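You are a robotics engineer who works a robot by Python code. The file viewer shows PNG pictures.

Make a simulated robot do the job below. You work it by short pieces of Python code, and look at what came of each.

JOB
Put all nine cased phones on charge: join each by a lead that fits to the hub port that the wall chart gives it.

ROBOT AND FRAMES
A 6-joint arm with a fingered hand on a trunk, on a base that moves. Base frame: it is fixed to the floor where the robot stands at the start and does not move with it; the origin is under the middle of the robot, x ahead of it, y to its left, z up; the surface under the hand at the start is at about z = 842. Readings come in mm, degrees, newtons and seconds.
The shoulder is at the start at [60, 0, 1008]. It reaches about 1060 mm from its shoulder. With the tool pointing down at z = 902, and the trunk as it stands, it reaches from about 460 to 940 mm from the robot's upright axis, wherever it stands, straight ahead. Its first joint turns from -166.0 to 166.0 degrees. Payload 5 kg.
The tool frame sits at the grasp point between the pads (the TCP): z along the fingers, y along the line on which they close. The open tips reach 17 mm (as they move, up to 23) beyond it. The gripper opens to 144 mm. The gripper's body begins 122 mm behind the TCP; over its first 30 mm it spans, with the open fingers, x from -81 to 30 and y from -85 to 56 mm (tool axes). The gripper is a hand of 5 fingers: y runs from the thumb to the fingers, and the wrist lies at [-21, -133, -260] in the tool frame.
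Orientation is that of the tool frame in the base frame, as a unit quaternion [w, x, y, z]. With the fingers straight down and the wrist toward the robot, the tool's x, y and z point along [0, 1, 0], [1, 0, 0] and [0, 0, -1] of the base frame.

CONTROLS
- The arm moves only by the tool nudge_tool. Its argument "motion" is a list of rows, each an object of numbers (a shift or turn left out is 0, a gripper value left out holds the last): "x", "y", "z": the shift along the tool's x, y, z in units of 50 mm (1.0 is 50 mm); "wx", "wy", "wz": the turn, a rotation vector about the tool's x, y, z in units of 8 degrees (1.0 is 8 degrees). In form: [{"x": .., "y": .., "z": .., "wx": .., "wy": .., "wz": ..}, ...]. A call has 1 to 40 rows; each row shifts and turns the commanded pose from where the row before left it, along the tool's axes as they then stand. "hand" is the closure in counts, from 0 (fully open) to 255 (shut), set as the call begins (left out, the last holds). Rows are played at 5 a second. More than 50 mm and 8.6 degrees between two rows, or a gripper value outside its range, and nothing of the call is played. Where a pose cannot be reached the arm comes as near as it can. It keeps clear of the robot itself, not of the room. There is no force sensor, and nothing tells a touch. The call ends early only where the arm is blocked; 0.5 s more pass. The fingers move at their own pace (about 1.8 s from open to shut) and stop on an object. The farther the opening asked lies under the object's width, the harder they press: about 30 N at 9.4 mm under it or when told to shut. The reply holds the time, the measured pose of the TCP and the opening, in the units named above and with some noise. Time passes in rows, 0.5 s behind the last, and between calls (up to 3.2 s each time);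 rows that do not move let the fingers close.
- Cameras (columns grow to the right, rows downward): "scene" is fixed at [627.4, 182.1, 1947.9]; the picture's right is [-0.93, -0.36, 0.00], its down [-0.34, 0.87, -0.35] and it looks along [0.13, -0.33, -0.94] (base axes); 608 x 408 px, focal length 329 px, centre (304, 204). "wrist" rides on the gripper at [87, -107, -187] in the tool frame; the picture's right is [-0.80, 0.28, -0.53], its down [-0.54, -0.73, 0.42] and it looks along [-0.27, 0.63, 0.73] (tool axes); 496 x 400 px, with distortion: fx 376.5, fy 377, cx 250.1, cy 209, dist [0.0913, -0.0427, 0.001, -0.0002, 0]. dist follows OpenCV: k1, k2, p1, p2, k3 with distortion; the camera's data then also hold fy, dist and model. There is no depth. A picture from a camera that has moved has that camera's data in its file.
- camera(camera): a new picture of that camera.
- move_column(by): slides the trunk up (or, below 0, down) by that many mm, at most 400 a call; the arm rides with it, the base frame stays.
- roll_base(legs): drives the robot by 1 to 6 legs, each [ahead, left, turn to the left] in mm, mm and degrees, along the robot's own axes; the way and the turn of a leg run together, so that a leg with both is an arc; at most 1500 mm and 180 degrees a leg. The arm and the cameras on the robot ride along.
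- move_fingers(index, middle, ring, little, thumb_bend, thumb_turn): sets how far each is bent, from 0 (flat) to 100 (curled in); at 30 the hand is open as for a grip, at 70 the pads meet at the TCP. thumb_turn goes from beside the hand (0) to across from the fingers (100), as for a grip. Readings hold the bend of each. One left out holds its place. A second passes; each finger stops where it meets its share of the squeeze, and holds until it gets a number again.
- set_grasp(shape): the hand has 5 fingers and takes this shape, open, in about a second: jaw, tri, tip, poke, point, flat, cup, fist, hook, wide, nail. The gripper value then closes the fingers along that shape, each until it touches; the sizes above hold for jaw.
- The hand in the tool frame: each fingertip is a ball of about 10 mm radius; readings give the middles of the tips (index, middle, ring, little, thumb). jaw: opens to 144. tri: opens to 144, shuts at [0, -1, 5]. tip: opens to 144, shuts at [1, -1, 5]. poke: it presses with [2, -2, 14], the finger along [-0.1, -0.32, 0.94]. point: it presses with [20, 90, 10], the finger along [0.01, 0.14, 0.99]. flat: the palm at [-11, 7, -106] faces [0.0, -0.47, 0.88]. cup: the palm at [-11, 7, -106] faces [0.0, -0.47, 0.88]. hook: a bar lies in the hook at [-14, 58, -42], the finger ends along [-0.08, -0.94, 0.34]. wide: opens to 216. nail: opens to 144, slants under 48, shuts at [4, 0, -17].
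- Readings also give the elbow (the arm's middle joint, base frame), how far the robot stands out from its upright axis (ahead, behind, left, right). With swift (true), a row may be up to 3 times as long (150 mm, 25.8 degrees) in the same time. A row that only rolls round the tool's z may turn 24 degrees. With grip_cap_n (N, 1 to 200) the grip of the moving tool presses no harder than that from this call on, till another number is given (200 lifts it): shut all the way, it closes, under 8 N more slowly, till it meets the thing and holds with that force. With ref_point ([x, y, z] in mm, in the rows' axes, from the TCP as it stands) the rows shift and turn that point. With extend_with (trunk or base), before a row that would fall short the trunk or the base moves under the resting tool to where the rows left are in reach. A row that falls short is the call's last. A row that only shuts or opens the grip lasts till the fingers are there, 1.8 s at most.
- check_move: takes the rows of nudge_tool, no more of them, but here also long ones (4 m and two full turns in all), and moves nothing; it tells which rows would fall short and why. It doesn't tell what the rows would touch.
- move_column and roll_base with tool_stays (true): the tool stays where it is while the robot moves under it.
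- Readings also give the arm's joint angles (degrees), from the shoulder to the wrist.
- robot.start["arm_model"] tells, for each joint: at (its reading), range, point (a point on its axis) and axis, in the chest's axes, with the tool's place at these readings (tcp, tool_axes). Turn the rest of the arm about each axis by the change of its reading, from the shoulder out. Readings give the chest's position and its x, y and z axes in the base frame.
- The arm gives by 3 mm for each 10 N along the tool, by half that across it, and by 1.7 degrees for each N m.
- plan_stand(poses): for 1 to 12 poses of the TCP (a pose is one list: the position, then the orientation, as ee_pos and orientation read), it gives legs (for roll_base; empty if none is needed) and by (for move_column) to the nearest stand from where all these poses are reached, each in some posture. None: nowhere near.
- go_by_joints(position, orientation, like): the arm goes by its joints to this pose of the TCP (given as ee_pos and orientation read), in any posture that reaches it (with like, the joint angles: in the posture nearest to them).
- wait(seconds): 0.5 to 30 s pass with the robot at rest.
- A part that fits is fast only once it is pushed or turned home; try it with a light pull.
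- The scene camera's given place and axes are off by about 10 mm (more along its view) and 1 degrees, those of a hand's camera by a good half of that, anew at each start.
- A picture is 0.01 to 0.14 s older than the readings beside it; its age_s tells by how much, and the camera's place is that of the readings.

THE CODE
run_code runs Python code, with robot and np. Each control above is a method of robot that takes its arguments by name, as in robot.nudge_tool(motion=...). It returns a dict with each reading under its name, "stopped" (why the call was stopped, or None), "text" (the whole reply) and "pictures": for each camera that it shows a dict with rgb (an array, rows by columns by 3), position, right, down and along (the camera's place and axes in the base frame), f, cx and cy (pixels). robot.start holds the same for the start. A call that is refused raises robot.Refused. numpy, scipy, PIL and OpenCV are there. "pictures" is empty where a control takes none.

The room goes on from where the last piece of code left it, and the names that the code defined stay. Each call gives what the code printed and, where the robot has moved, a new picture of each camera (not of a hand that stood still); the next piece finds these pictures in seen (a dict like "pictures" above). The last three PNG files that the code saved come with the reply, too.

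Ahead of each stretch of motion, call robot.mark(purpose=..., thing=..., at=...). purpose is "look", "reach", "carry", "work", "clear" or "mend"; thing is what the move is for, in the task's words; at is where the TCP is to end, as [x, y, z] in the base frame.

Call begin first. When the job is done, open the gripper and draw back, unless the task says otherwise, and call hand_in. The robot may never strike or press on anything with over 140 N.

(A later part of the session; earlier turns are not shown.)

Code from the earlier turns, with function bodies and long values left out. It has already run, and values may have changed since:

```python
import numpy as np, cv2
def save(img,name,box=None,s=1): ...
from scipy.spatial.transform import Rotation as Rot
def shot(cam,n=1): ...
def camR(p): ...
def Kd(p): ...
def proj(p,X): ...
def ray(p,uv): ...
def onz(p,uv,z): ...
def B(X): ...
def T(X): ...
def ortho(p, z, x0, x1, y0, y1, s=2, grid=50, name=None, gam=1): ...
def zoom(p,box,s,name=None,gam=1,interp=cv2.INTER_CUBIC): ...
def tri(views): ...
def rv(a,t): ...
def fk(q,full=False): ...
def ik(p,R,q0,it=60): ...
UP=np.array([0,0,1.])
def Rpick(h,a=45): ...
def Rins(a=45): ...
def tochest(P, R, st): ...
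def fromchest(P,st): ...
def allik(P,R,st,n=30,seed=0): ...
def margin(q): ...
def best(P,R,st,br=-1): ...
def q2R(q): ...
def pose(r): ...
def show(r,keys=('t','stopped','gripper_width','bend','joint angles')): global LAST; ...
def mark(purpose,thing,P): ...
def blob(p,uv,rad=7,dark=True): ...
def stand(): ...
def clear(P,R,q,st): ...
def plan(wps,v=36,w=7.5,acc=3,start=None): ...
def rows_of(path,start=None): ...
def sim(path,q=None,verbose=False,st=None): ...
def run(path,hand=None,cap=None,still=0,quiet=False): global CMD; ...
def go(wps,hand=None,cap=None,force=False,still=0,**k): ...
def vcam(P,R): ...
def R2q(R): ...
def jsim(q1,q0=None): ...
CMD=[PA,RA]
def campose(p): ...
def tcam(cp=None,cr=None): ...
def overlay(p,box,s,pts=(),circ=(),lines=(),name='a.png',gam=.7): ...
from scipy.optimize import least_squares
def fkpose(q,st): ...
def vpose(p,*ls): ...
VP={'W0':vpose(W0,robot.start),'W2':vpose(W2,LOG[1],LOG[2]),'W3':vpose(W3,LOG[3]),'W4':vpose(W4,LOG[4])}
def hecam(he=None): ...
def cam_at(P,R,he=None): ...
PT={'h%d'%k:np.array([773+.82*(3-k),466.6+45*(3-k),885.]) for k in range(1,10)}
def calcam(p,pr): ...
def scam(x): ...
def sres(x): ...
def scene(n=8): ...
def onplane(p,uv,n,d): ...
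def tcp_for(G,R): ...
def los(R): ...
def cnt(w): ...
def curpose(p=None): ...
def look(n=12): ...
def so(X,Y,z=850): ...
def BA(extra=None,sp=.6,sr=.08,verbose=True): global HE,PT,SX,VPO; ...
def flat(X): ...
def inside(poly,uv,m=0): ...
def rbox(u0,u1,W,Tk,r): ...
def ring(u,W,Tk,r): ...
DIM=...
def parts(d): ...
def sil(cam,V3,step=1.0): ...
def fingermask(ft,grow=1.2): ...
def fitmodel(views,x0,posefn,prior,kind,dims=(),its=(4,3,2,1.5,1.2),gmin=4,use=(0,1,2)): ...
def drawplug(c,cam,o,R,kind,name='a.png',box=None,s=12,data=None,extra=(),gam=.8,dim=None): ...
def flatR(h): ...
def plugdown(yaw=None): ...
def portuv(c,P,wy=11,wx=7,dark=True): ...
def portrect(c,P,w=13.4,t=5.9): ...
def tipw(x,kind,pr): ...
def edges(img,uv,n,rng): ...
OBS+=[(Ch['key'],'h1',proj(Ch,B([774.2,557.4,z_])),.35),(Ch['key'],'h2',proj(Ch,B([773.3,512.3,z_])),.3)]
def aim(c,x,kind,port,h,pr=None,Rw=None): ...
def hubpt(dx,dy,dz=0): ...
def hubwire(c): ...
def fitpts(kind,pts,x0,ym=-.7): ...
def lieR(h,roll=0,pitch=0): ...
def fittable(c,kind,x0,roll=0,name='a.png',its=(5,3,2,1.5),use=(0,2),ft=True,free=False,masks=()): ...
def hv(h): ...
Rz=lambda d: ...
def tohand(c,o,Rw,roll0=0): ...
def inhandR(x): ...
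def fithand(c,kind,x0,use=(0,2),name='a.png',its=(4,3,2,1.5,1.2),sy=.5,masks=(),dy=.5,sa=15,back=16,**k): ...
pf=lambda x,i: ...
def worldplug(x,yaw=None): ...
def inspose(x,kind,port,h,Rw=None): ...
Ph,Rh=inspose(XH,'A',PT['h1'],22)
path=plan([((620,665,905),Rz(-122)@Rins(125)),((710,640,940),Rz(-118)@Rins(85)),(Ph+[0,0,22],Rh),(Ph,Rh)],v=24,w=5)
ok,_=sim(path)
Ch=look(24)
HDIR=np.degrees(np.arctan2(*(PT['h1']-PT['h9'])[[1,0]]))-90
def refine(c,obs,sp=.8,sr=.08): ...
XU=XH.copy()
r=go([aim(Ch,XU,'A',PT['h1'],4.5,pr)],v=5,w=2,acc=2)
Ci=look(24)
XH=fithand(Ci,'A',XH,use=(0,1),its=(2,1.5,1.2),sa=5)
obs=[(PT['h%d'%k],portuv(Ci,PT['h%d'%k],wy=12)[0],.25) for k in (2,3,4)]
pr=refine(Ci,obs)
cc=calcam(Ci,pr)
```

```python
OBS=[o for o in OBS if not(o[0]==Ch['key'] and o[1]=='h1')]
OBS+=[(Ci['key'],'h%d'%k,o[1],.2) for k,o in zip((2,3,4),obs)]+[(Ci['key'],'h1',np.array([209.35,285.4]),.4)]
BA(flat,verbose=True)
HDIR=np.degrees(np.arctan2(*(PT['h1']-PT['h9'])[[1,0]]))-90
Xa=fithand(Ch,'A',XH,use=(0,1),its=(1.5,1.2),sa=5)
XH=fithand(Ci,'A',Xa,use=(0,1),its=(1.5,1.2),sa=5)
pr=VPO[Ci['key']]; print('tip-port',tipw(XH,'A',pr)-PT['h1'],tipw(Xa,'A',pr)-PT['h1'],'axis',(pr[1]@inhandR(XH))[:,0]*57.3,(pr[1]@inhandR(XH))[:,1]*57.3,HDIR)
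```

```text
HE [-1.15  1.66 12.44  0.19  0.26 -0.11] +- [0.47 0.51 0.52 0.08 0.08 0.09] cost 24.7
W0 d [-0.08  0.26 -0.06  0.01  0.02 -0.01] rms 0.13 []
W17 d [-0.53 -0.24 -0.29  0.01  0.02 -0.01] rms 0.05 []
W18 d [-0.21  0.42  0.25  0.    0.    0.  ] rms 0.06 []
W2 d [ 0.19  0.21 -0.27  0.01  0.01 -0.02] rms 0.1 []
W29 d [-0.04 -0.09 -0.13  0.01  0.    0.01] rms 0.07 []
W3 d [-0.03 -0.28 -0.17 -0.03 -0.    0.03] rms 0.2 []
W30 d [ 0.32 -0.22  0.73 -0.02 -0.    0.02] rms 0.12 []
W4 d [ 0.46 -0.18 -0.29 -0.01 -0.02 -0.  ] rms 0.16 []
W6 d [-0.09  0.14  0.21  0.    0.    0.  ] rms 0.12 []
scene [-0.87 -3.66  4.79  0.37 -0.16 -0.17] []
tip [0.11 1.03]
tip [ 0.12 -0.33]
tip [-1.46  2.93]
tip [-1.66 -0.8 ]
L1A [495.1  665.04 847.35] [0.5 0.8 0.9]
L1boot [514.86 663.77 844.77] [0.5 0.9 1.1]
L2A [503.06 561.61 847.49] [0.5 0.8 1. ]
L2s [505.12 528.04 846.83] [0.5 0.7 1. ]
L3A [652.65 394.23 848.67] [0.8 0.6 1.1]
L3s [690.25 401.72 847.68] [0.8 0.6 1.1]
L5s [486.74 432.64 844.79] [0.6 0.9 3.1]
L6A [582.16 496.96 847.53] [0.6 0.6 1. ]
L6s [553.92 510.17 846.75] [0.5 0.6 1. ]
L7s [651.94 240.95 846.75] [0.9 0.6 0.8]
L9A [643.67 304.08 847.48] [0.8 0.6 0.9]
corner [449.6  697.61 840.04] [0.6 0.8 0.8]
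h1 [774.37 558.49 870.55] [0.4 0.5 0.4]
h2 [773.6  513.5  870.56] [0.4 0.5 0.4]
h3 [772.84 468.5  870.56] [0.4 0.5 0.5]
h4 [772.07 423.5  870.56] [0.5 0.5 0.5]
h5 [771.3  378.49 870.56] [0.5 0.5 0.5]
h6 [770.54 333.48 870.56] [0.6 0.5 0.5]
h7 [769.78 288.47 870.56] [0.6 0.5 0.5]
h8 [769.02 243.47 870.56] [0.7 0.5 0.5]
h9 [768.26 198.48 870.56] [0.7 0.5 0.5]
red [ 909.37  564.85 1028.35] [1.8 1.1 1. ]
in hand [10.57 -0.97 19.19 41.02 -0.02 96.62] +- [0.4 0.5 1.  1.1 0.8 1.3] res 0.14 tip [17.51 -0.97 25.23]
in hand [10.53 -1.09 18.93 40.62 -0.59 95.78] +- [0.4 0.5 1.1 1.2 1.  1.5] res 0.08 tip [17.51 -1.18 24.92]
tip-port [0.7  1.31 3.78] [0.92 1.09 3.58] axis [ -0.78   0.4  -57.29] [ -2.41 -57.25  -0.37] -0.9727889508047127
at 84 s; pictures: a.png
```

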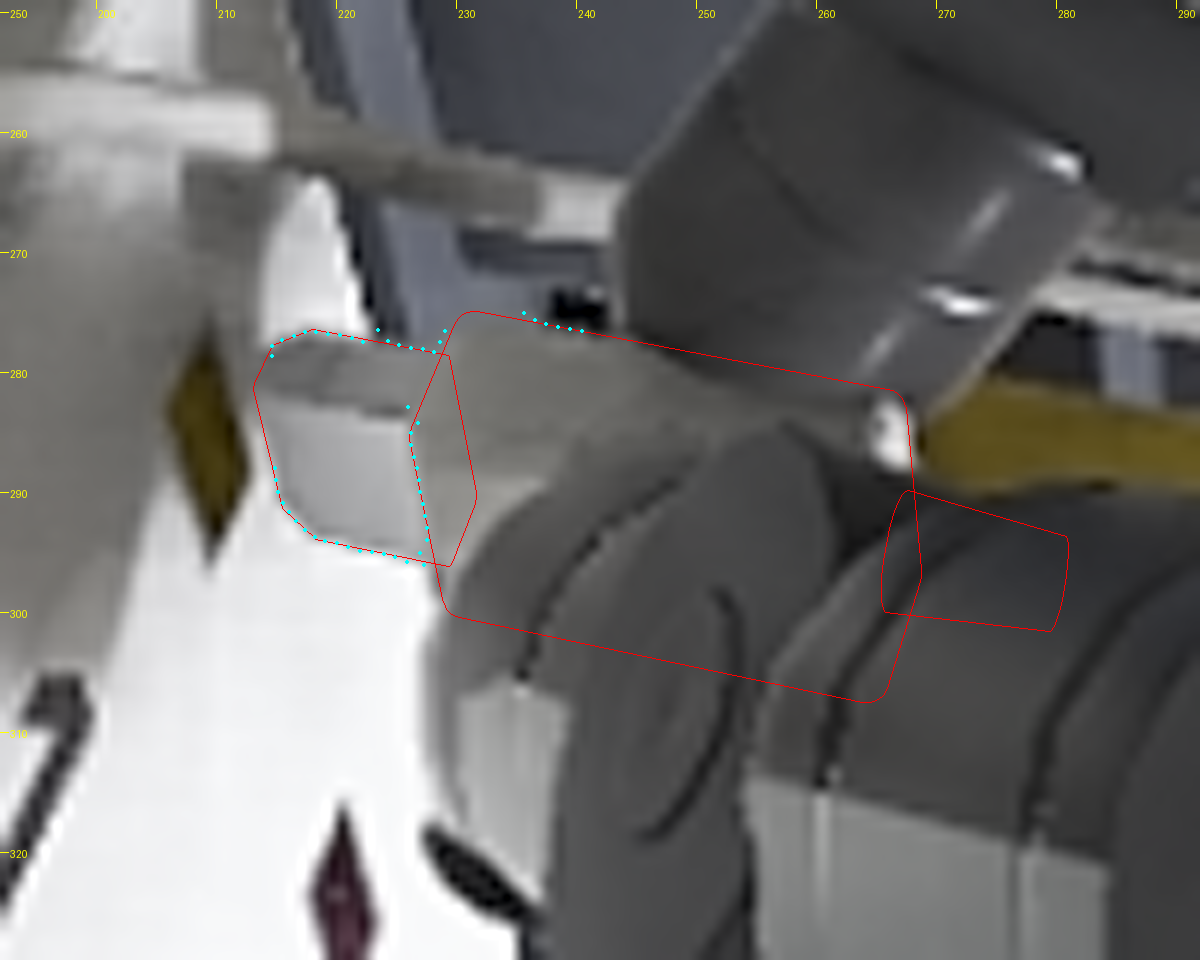

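```python
ZT=840.2
P0=CMD[0].copy(); d=np.array([-.8,-1.2,0])
r=go([(P0+d+[0,0,-1.5],None),(P0+d+[0,0,-7.7],None)],v=2,w=2,acc=1)
def hubcheck(c,x,kind,k,ports,name='b.png',box=(170,240,290,370)):
    obs=[]
    for j in ports:
        uv,ctr,size=portuv(c,PT['h%d'%j],wy=12)
        if abs(size[0]-5.9)<.8 and abs(size[1]-13.2)<1: obs.append((PT['h%d'%j],uv,.25))
        else: print('  port',j,'rejected',size)
    pr=refine(c,obs) if obs else c['pr']; cc=calcam(c,pr)
    drawplug(c,hecam(),x[:3],inhandR(x),kind,name,box=box,s=9,extra=[portrect(cc,PT['h%d'%j]) for j in set(ports)|{k}])
    Rw=pr[1]@inhandR(x); print('tip-port',tipw(x,kind,pr)-PT['h%d'%k],'axis',(Rw[:2,0]*57.3).round(1),'twist',(np.degrees(np.arctan(-Rw[0,1]/Rw[1,1]))-HDIR).round(1),'pose-cmd',(pr[0]-c['cmd'][0]).round(1)); return pr
print('before',(pr[0]-Ci['cmd'][0]).round(1))
Cj=look(16); pr=hubcheck(Cj,XH,'A',1,(3,4)); print(r['fingertips'])
```

```text
sim: rows 5 err 0.0 jump 1 margin 35 q5 71..71 clear 17 ('curl2', 'front') q [   4.   56.    0.   73.  128.  -71. -103.]
TCP [774.8 564.4 897. ] t=85.2 stopped=None gripper_width=5.8 bend=[69.0, 100.0, 100.0, 100.0, 68.0, 100.0] joint angles=[4.3, 55.7, 0.0, 73.6, 128.0, -71.2, -102.1]
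   meas-cmd [-0.5 -1.   0. ] [-0.28 -0.19 -0.18]
before [-0.1  0.6 -0.8]
W31 pose-cmd [-0.8 -0.6  0.8] [-0.32 -0.26 -0.17] fk-cmd [-0.8 -2.2  2.3]
  refine [ 0.61  0.35 -0.29  0.01 -0.    0.01] res [ 0.  -0.3 -0.   0.1]
tip-port [-0.08 -0.77 -2.65] axis [-0.6  0.3] twist -1.4 pose-cmd [-0.2 -0.3  0.5]
[[2.1, 10.6, 6.0], [-11.6, -3.4, -83.0], [-34.7, -5.7, -93.1], [-52.4, -7.8, -99.5], [2.5, -13.4, 4.4]]
at 85 s; pictures: scene, wrist, b.png
```

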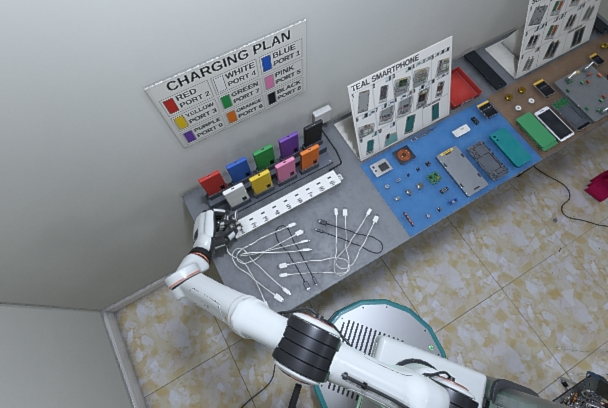

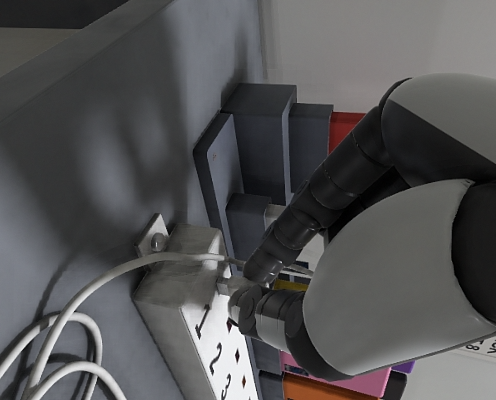

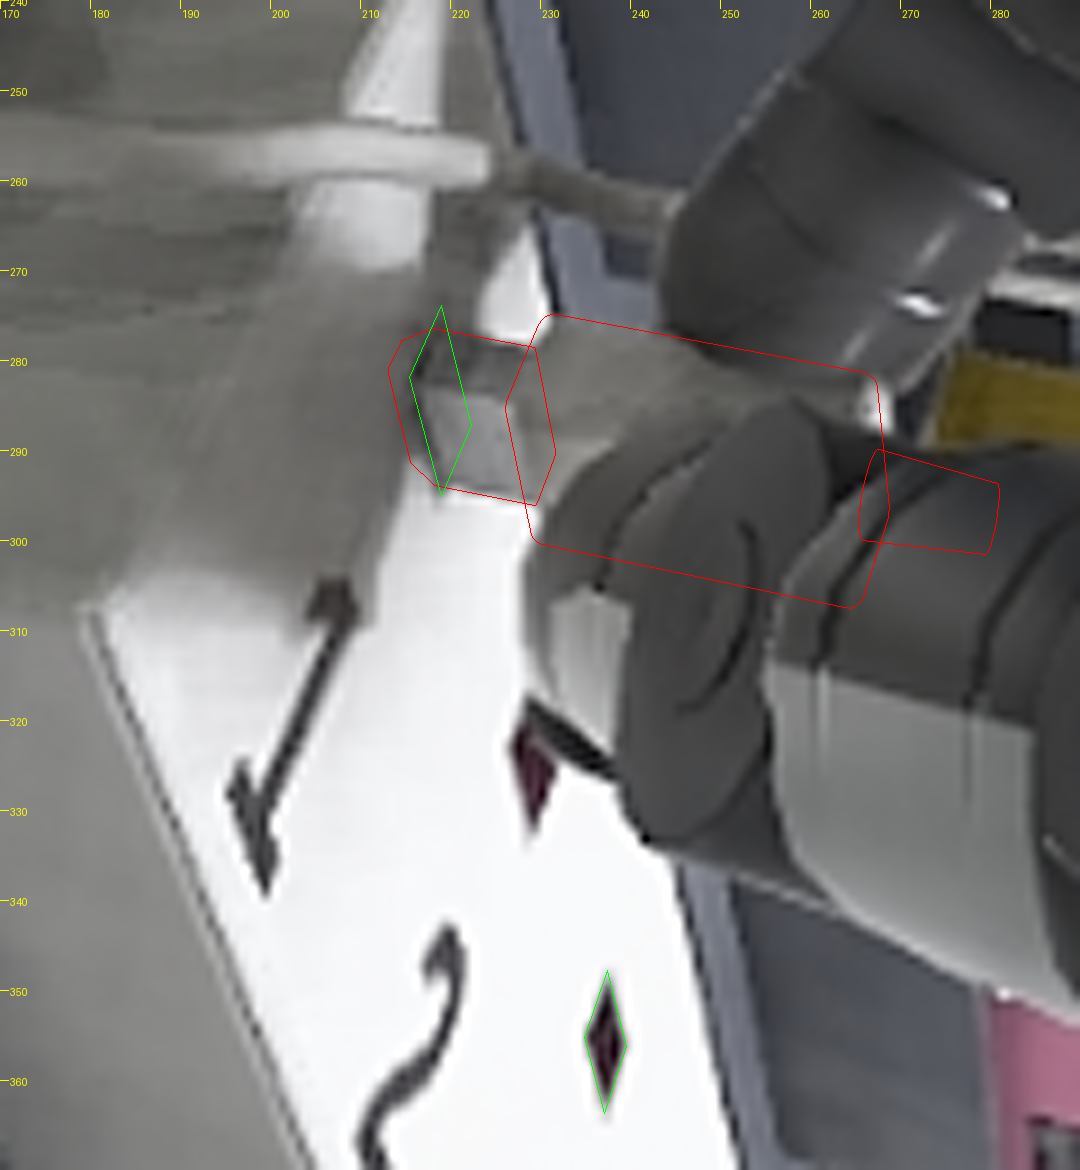

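```python
P0=CMD[0].copy()
r=go([(P0+[0,.6,-4],None)],v=2,w=2,acc=1)
Cj=look(16); pr=hubcheck(Cj,XH,'A',1,(3,4)); print(r['fingertips'])
```

```text
sim: rows 3 err 0.0 jump 1 margin 36 q5 71..71 clear 17 ('curl2', 'front') q [   4.   56.    0.   73.  128.  -71. -103.]
TCP [775.7 566.  895.5] t=86.1 stopped=None gripper_width=6.3 bend=[69.0, 100.0, 100.0, 100.0, 68.0, 100.0] joint angles=[4.2, 56.2, 0.0, 72.9, 128.5, -71.2, -102.7]
   meas-cmd [ 0.4 -0.   2.5] [-0.12 -0.09 -0.11]
W32 pose-cmd [-0.2  0.4  2.1] [-0.15 -0.02 -0.11] fk-cmd [-0.6 -0.1  3.6]
  refine [ 0.34  0.19  0.16 -0.01 -0.   -0.  ] res [-0.1 -0.4  0.2  0.4]
tip-port [ 0.12  0.73 -4.87] axis [-0.9  0.5] twist -1.4 pose-cmd [0.1 0.5 2.3]
[[2.1, 10.6, 6.0], [-11.6, -3.4, -83.0], [-34.7, -5.7, -93.1], [-52.4, -7.8, -99.5], [0.9, -12.5, 2.7]]
at 86 s; pictures: scene, wrist, b.png
```

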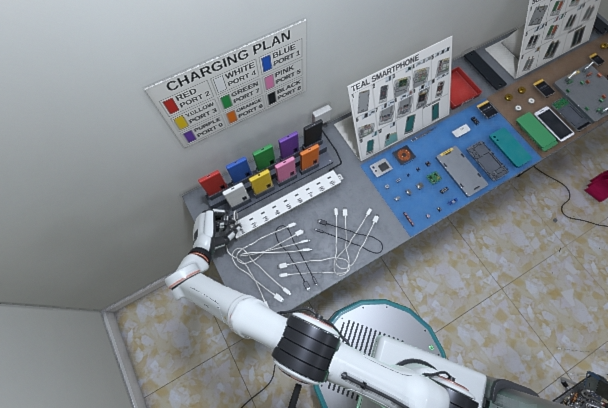

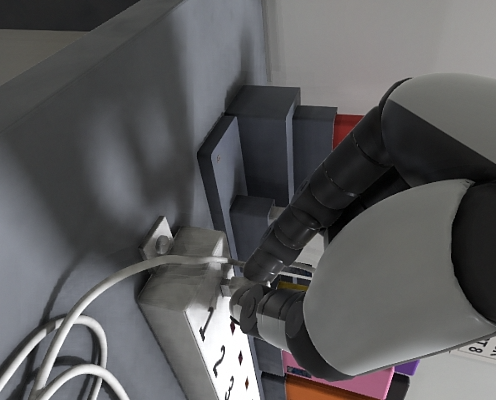

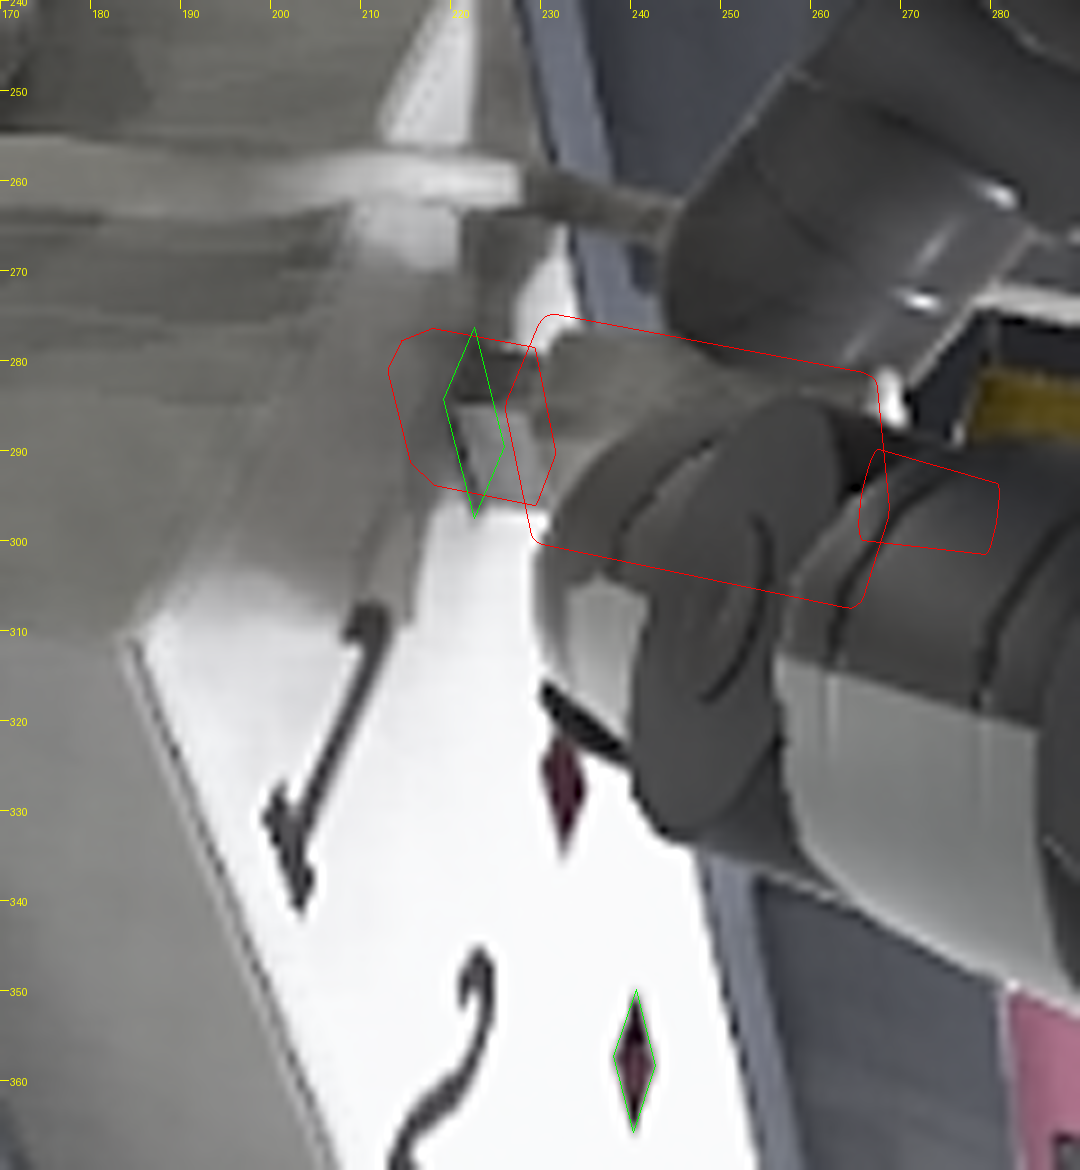

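```python
P0=CMD[0].copy()
r=go([(P0+[0,-.3,-5],None)],v=2,w=2,acc=1,hand=255,cap=30)
Cj=look(16); pr=hubcheck(Cj,XH,'A',1,(3,4)); print(r['fingertips'])
```

```text
sim: rows 3 err 0.0 jump 1 margin 36 q5 71..71 clear 17 ('curl2', 'front') q [   4.   57.    0.   73.  128.  -71. -102.]
TCP [775.1 567.7 892.5] t=87.0 stopped=None gripper_width=5.6 bend=[69.0, 100.0, 100.0, 100.0, 69.0, 100.0] joint angles=[4.2, 56.5, 0.0, 72.6, 128.3, -71.2, -102.5]
   meas-cmd [-0.2  2.   4.5] [-0.3  -0.13 -0.04]
W33 pose-cmd [0.4 1.7 5.3] [-0.29 -0.18 -0.07] fk-cmd [0.8 0.7 7.4]
  refine [ 0.16  0.1   0.07 -0.   -0.   -0.  ] res [-0.1 -0.2  0.1  0.2]
tip-port [ 0.65  1.66 -6.74] axis [-0.7  0.3] twist -1.3 pose-cmd [0.6 1.8 5.4]
[[2.1, 10.6, 6.0], [-11.6, -3.4, -83.0], [-34.7, -5.7, -93.1], [-52.4, -7.8, -99.5], [0.9, -12.5, 2.7]]
at 87 s; pictures: scene, wrist, b.png
```

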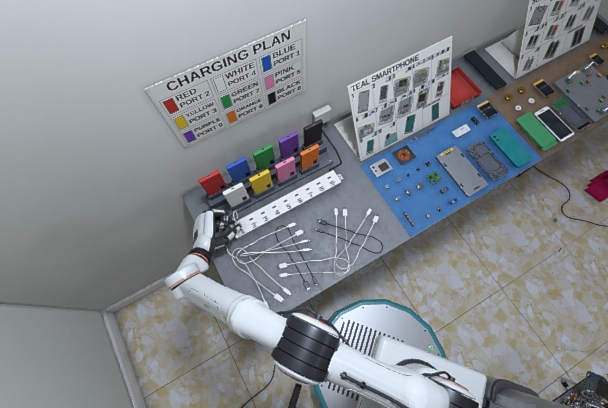

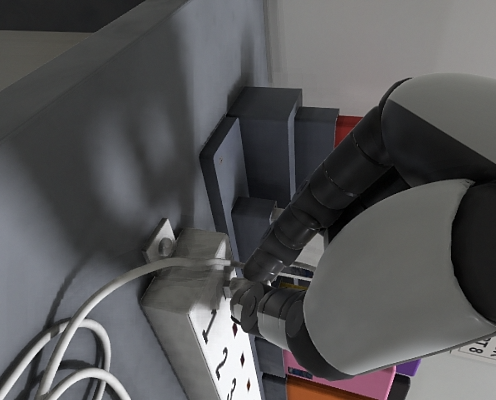

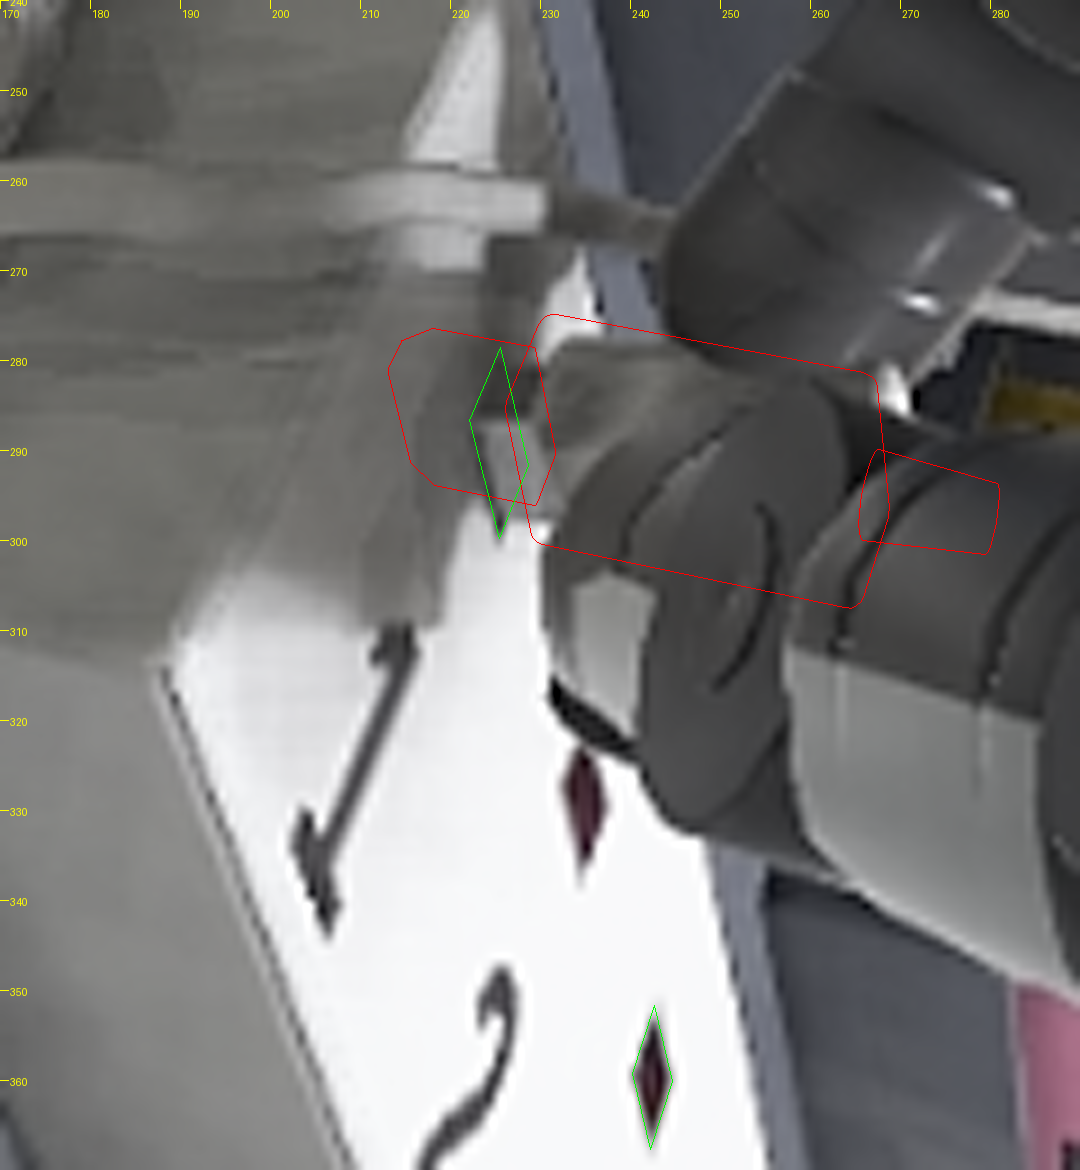

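```python
P0=CMD[0].copy()
r=go([(P0+[-.8,-2.6,0],None)],v=1.4,w=2,acc=1)
Cj=look(16); pr=hubcheck(Cj,XH,'A',1,(3,4)); print(r['fingertips'])
```

```text
sim: rows 2 err 0.0 jump 1 margin 36 q5 70..70 clear 16 ('curl2', 'front') q [   5.   57.    0.   73.  127.  -70. -102.]
TCP [774.4 567.2 893.1] t=87.5 stopped=None gripper_width=5.6 bend=[69.0, 100.0, 100.0, 100.0, 69.0, 100.0] joint angles=[4.3, 56.3, 0.0, 73.1, 128.0, -71.0, -102.3]
   meas-cmd [-0.1  4.2  5.1] [-0.15 -0.03  0.03]
W34 pose-cmd [0.5 4.1 6. ] [-0.17 -0.15  0.01] fk-cmd [0.9 1.3 6.8]
  refine [ 0.13  0.07 -0.06 -0.   -0.    0.  ] res [-0.1 -0.   0.1 -0. ]
tip-port [-0.11  1.43 -6.21] axis [-0.7  0.5] twist -1.2 pose-cmd [0.6 4.2 5.9]
[[2.1, 10.6, 6.0], [-11.6, -3.4, -83.0], [-34.7, -5.7, -93.1], [-52.4, -7.8, -99.5], [0.9, -12.5, 2.7]]
at 87 s; pictures: scene, wrist, b.png
```

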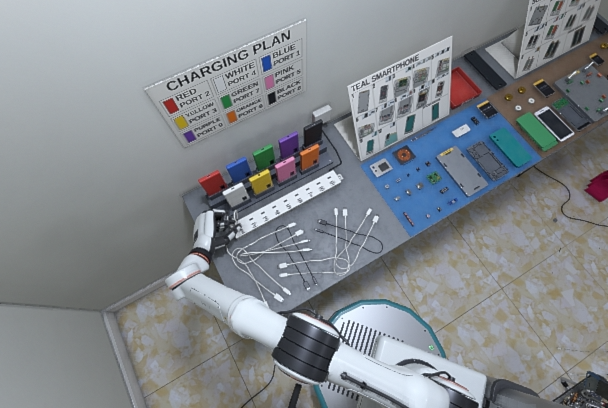

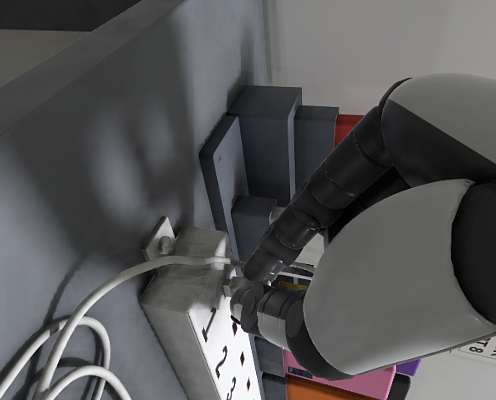

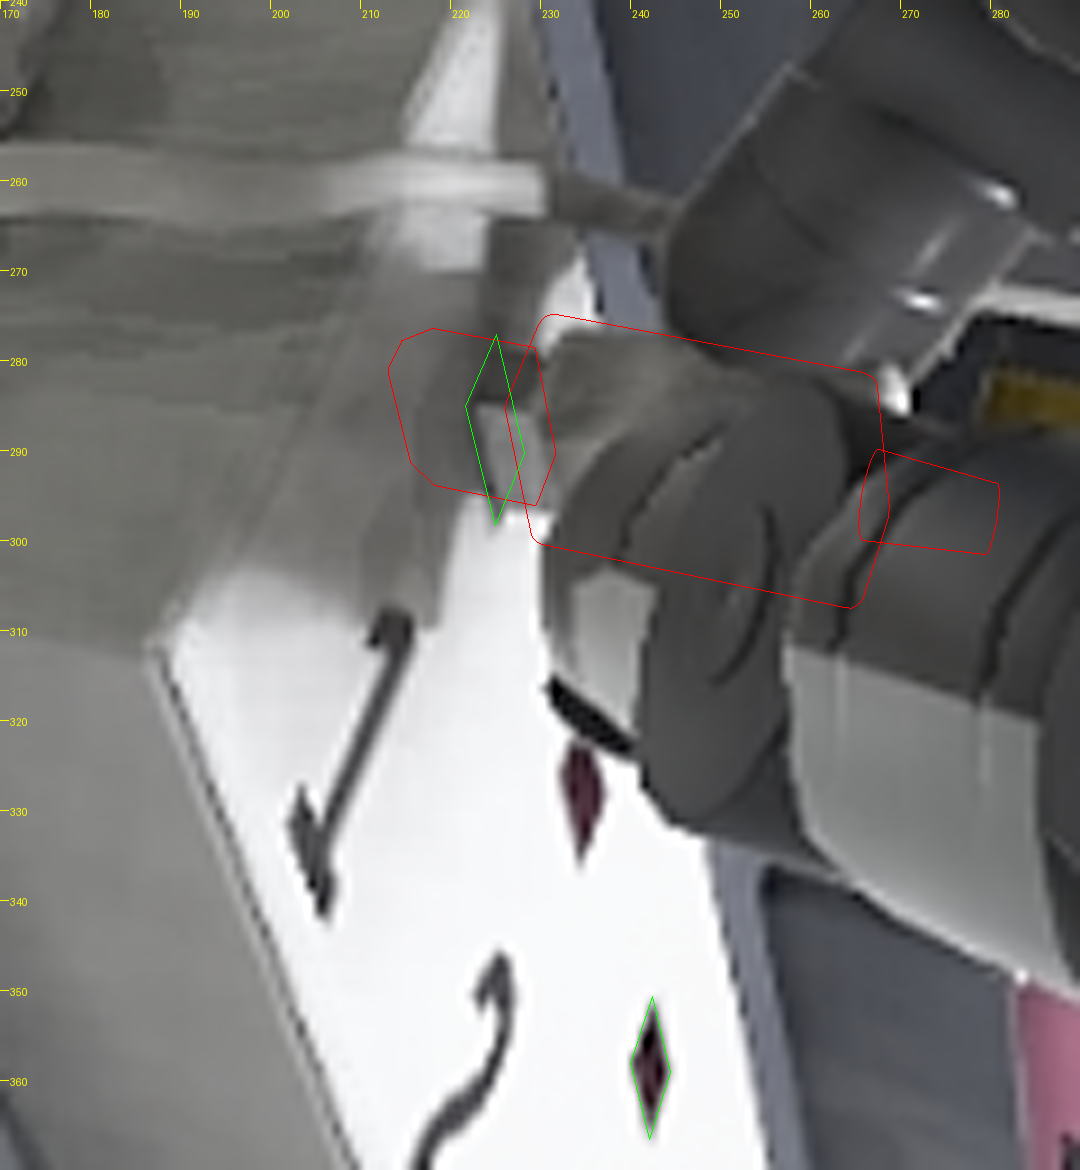

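```python
import inspect
c=look(12)
from PIL import Image
Image.fromarray(np.clip(c['rgb'],0,255).astype(np.uint8)).resize((992,800),Image.LANCZOS).save('a.png')
zoom(c,(150,180,310,340),6,'b.png',gam=0.7)
s=scene(8)
Image.fromarray(np.clip(s['rgb'],0,255).astype(np.uint8)).resize((1216,816),Image.LANCZOS).save('c.png')
print(c.keys())
```

```text
W35 pose-cmd [0.5 4.1 6. ] [-0.17 -0.15  0.01] fk-cmd [0.9 1.3 6.8]
dict_keys(['f', 'fy', 'cx', 'cy', 'dist', 'position', 'right', 'down', 'along', 'rgb', 'f32', 'key', 'cmd', 'pr', 'q', 'ft', 'st'])
at 87 s; pictures: a.png, b.png, c.png
```

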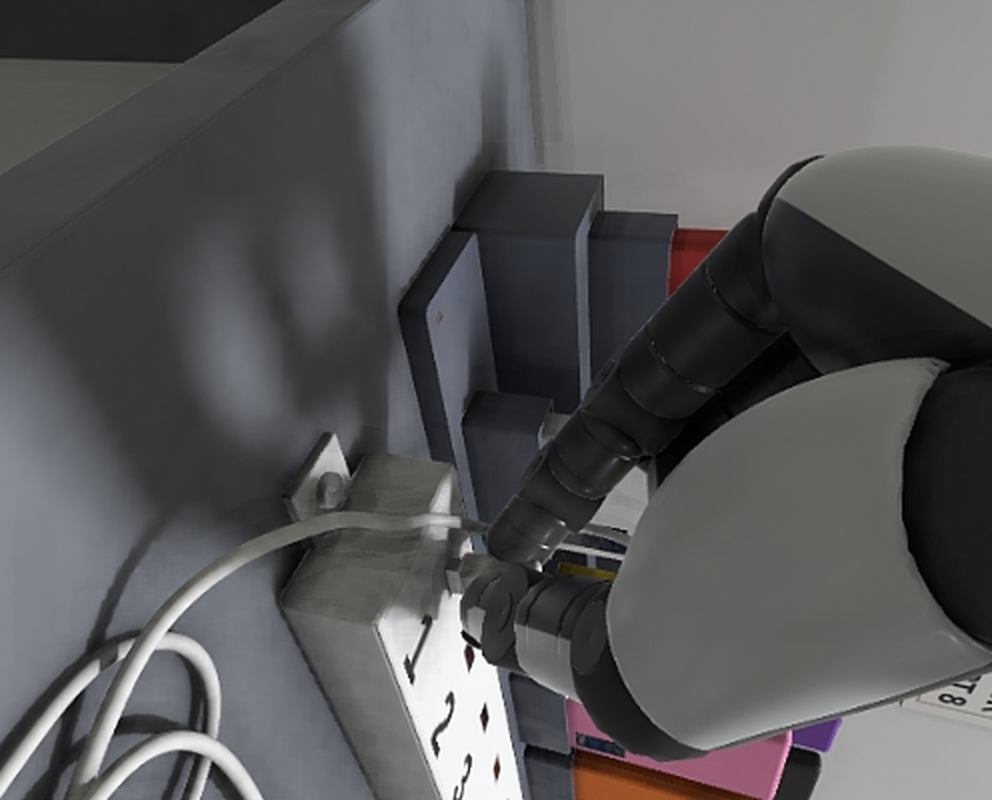

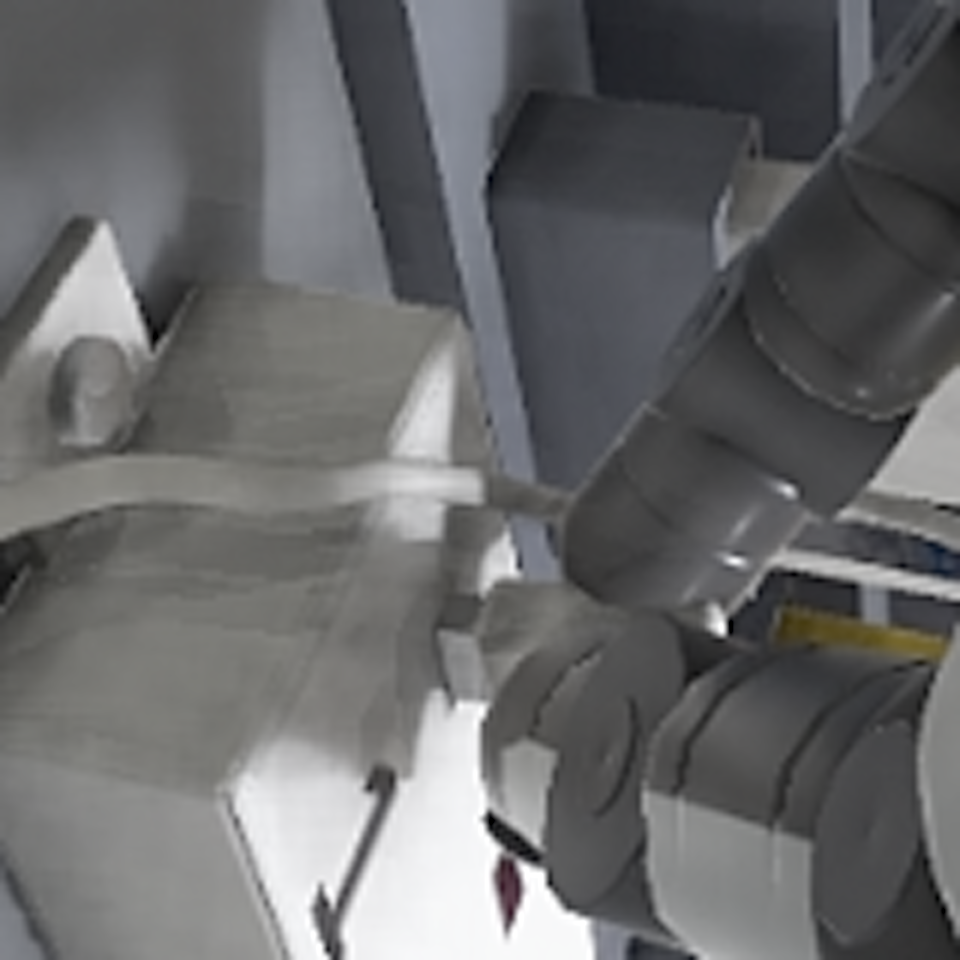

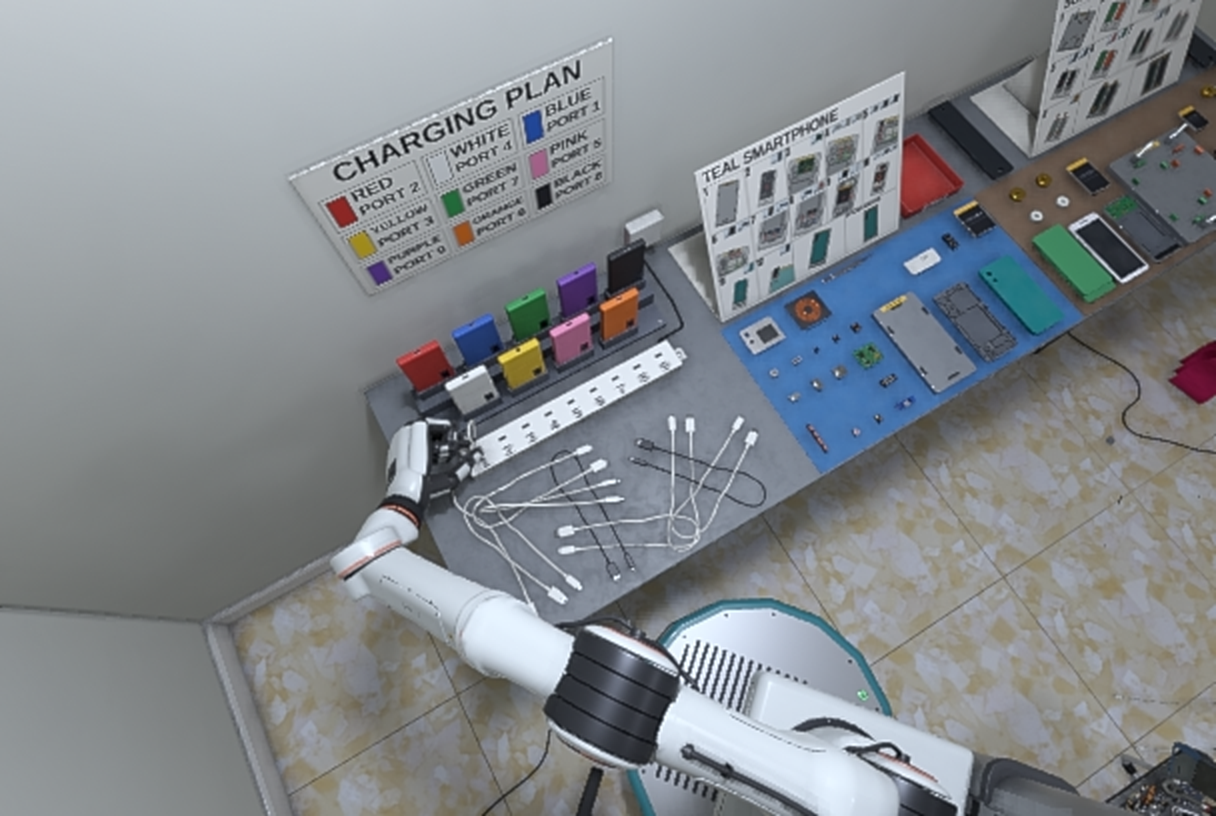

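```python
c=look(24)
zoom(c,(212,268,252,308),24,'a.png',gam=0.7)
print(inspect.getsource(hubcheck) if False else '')
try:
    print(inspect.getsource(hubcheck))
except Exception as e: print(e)
import dis
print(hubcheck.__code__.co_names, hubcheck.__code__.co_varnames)
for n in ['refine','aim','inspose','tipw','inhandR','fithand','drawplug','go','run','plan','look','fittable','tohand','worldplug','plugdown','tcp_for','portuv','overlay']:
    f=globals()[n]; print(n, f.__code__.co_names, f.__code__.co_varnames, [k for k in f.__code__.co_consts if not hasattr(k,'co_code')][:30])
```

```text
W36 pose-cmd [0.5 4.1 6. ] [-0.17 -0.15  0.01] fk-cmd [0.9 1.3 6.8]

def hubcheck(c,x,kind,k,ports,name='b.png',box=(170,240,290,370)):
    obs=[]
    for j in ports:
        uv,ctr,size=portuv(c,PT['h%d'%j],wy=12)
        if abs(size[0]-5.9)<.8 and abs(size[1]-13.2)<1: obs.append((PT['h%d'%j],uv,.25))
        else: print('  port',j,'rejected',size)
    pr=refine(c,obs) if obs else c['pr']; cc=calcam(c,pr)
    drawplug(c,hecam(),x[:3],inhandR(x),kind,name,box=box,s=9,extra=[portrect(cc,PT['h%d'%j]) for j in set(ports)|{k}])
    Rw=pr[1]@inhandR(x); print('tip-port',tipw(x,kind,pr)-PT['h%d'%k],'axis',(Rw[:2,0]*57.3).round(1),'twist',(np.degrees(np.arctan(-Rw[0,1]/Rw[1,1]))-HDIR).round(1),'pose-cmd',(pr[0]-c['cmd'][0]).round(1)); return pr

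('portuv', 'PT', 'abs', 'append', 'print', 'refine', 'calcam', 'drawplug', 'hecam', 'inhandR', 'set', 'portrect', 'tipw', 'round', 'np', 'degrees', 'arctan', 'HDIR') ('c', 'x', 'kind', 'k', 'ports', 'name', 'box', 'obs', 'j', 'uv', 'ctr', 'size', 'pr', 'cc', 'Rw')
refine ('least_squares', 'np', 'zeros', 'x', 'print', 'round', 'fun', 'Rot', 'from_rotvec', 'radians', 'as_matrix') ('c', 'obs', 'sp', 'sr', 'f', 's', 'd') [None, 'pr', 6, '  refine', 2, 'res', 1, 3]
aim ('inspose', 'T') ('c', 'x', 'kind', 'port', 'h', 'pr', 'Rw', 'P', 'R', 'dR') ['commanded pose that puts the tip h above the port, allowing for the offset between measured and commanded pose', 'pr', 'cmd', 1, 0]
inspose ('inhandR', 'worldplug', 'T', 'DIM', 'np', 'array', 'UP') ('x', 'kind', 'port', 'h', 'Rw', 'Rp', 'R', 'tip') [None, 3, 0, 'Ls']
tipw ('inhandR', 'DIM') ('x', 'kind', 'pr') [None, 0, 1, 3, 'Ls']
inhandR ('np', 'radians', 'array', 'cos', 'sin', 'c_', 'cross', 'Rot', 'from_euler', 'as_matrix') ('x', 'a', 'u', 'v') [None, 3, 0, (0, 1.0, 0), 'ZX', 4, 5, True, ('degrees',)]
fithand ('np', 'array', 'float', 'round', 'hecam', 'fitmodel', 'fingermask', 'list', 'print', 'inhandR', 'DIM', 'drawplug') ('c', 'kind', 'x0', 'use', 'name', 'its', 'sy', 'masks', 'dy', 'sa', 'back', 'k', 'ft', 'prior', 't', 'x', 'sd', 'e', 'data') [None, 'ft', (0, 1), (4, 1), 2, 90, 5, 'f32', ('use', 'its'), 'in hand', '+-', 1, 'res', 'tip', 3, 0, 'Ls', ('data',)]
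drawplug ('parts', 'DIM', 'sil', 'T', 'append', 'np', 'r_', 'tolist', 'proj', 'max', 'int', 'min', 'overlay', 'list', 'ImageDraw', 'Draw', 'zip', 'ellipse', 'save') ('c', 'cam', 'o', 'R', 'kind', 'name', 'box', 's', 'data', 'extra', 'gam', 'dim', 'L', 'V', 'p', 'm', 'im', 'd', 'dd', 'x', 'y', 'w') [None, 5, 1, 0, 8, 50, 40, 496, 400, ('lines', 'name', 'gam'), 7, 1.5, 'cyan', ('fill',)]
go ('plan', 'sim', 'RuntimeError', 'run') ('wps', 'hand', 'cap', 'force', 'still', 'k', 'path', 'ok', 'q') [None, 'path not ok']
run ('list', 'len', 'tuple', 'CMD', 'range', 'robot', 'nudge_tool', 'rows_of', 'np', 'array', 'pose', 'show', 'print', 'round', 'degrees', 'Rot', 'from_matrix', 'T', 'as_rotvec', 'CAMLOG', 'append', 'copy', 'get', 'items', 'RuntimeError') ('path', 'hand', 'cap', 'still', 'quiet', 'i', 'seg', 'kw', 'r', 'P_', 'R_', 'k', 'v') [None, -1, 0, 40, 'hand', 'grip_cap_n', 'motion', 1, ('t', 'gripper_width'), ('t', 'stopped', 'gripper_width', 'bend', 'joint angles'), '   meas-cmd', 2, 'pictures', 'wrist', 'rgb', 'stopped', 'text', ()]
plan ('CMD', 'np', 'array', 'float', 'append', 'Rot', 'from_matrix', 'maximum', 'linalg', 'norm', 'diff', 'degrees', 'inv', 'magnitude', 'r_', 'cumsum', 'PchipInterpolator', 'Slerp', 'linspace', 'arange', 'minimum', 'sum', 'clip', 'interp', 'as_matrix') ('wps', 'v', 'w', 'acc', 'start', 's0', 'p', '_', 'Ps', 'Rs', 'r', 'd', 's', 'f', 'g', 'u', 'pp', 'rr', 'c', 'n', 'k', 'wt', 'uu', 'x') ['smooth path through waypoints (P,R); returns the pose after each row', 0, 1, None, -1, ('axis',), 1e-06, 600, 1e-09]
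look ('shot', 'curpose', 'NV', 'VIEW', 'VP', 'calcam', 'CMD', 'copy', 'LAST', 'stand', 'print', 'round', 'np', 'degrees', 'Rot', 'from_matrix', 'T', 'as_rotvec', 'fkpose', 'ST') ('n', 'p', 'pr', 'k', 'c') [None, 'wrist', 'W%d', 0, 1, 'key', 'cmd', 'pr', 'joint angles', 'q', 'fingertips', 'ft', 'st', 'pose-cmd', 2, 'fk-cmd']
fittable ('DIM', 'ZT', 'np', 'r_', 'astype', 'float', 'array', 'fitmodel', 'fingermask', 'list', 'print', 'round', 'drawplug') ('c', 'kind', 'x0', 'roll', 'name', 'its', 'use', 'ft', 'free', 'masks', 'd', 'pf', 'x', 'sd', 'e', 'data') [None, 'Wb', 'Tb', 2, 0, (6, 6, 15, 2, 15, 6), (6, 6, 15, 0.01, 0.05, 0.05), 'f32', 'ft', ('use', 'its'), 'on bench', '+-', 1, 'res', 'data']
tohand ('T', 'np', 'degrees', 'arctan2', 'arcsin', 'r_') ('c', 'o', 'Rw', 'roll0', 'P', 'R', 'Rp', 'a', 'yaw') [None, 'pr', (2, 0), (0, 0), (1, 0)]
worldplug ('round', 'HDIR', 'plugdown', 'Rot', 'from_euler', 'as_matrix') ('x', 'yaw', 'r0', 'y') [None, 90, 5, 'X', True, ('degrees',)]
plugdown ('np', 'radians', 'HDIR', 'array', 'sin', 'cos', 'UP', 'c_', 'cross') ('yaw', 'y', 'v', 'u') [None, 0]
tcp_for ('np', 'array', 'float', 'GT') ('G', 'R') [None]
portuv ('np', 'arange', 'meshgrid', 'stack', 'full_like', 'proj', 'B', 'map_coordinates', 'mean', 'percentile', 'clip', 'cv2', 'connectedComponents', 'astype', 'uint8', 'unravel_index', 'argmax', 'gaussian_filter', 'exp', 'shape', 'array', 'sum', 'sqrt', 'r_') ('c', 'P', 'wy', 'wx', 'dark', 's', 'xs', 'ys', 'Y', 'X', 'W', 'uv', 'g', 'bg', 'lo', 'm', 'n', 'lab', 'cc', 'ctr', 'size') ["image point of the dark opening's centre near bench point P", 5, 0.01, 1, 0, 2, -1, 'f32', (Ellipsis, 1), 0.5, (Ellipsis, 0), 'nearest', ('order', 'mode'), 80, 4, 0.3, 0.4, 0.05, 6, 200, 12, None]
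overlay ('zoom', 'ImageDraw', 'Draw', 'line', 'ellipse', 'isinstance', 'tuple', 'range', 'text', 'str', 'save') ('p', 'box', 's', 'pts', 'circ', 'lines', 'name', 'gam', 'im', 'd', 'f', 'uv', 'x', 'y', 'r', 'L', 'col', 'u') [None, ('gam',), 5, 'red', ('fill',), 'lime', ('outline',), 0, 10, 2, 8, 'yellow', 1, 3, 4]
at 87 s; pictures: a.png
```

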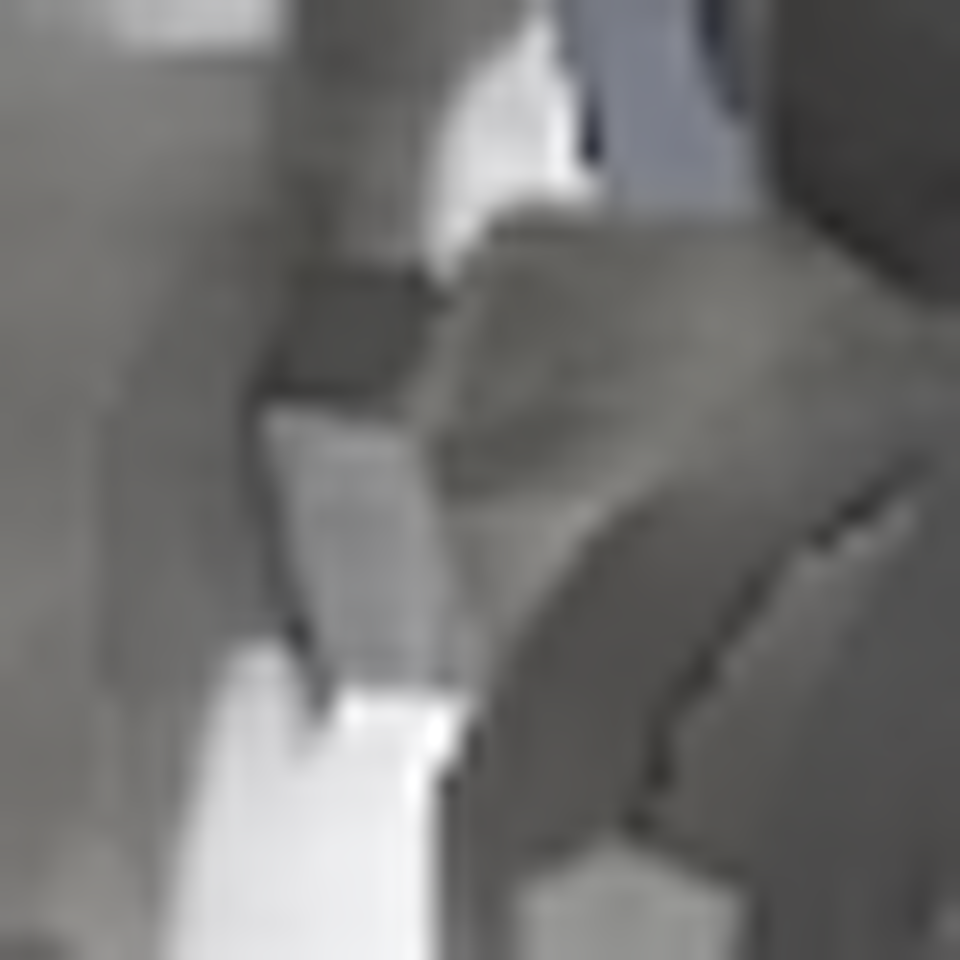

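```python
mark('work','lead 1 hub plug into port 1',CMD[0]+[0,1.5,-2.5])
P0,R0=CMD[0].copy(),CMD[1].copy()
r=run([(P0+[0,1.5,-.5],R0),(P0+[0,3,-1],R0),(P0+[0,1.5,-1.5],R0),(P0+[0,0,-2],R0),(P0+[0,1.0,-2.5],R0)])
c=look(16)
zoom(c,(212,268,252,308),24,'a.png',gam=0.7)
print(c['pr'][0],c['ft'])
```

```text
TCP [775.4 566.1 890.2] t=88.9 stopped=None gripper_width=5.0 bend=[69.0, 100.0, 100.0, 100.0, 69.0, 100.0] joint angles=[4.3, 56.6, 0.0, 73.1, 127.9, -70.8, -102.1]
   meas-cmd [1.  2.  4.7] [-0.15 -0.03  0.03]
W37 pose-cmd [0.7 2.  4.8] [-0.15 -0.11 -0.02] fk-cmd [0.3 0.4 5.4]
[775.14 566.07 890.27] [[2.1, 10.6, 6.0], [-11.6, -3.4, -83.0], [-34.7, -5.7, -93.1], [-52.4, -7.8, -99.5], [1.8, -11.9, 2.6]]
at 89 s; pictures: scene, wrist, a.png
```

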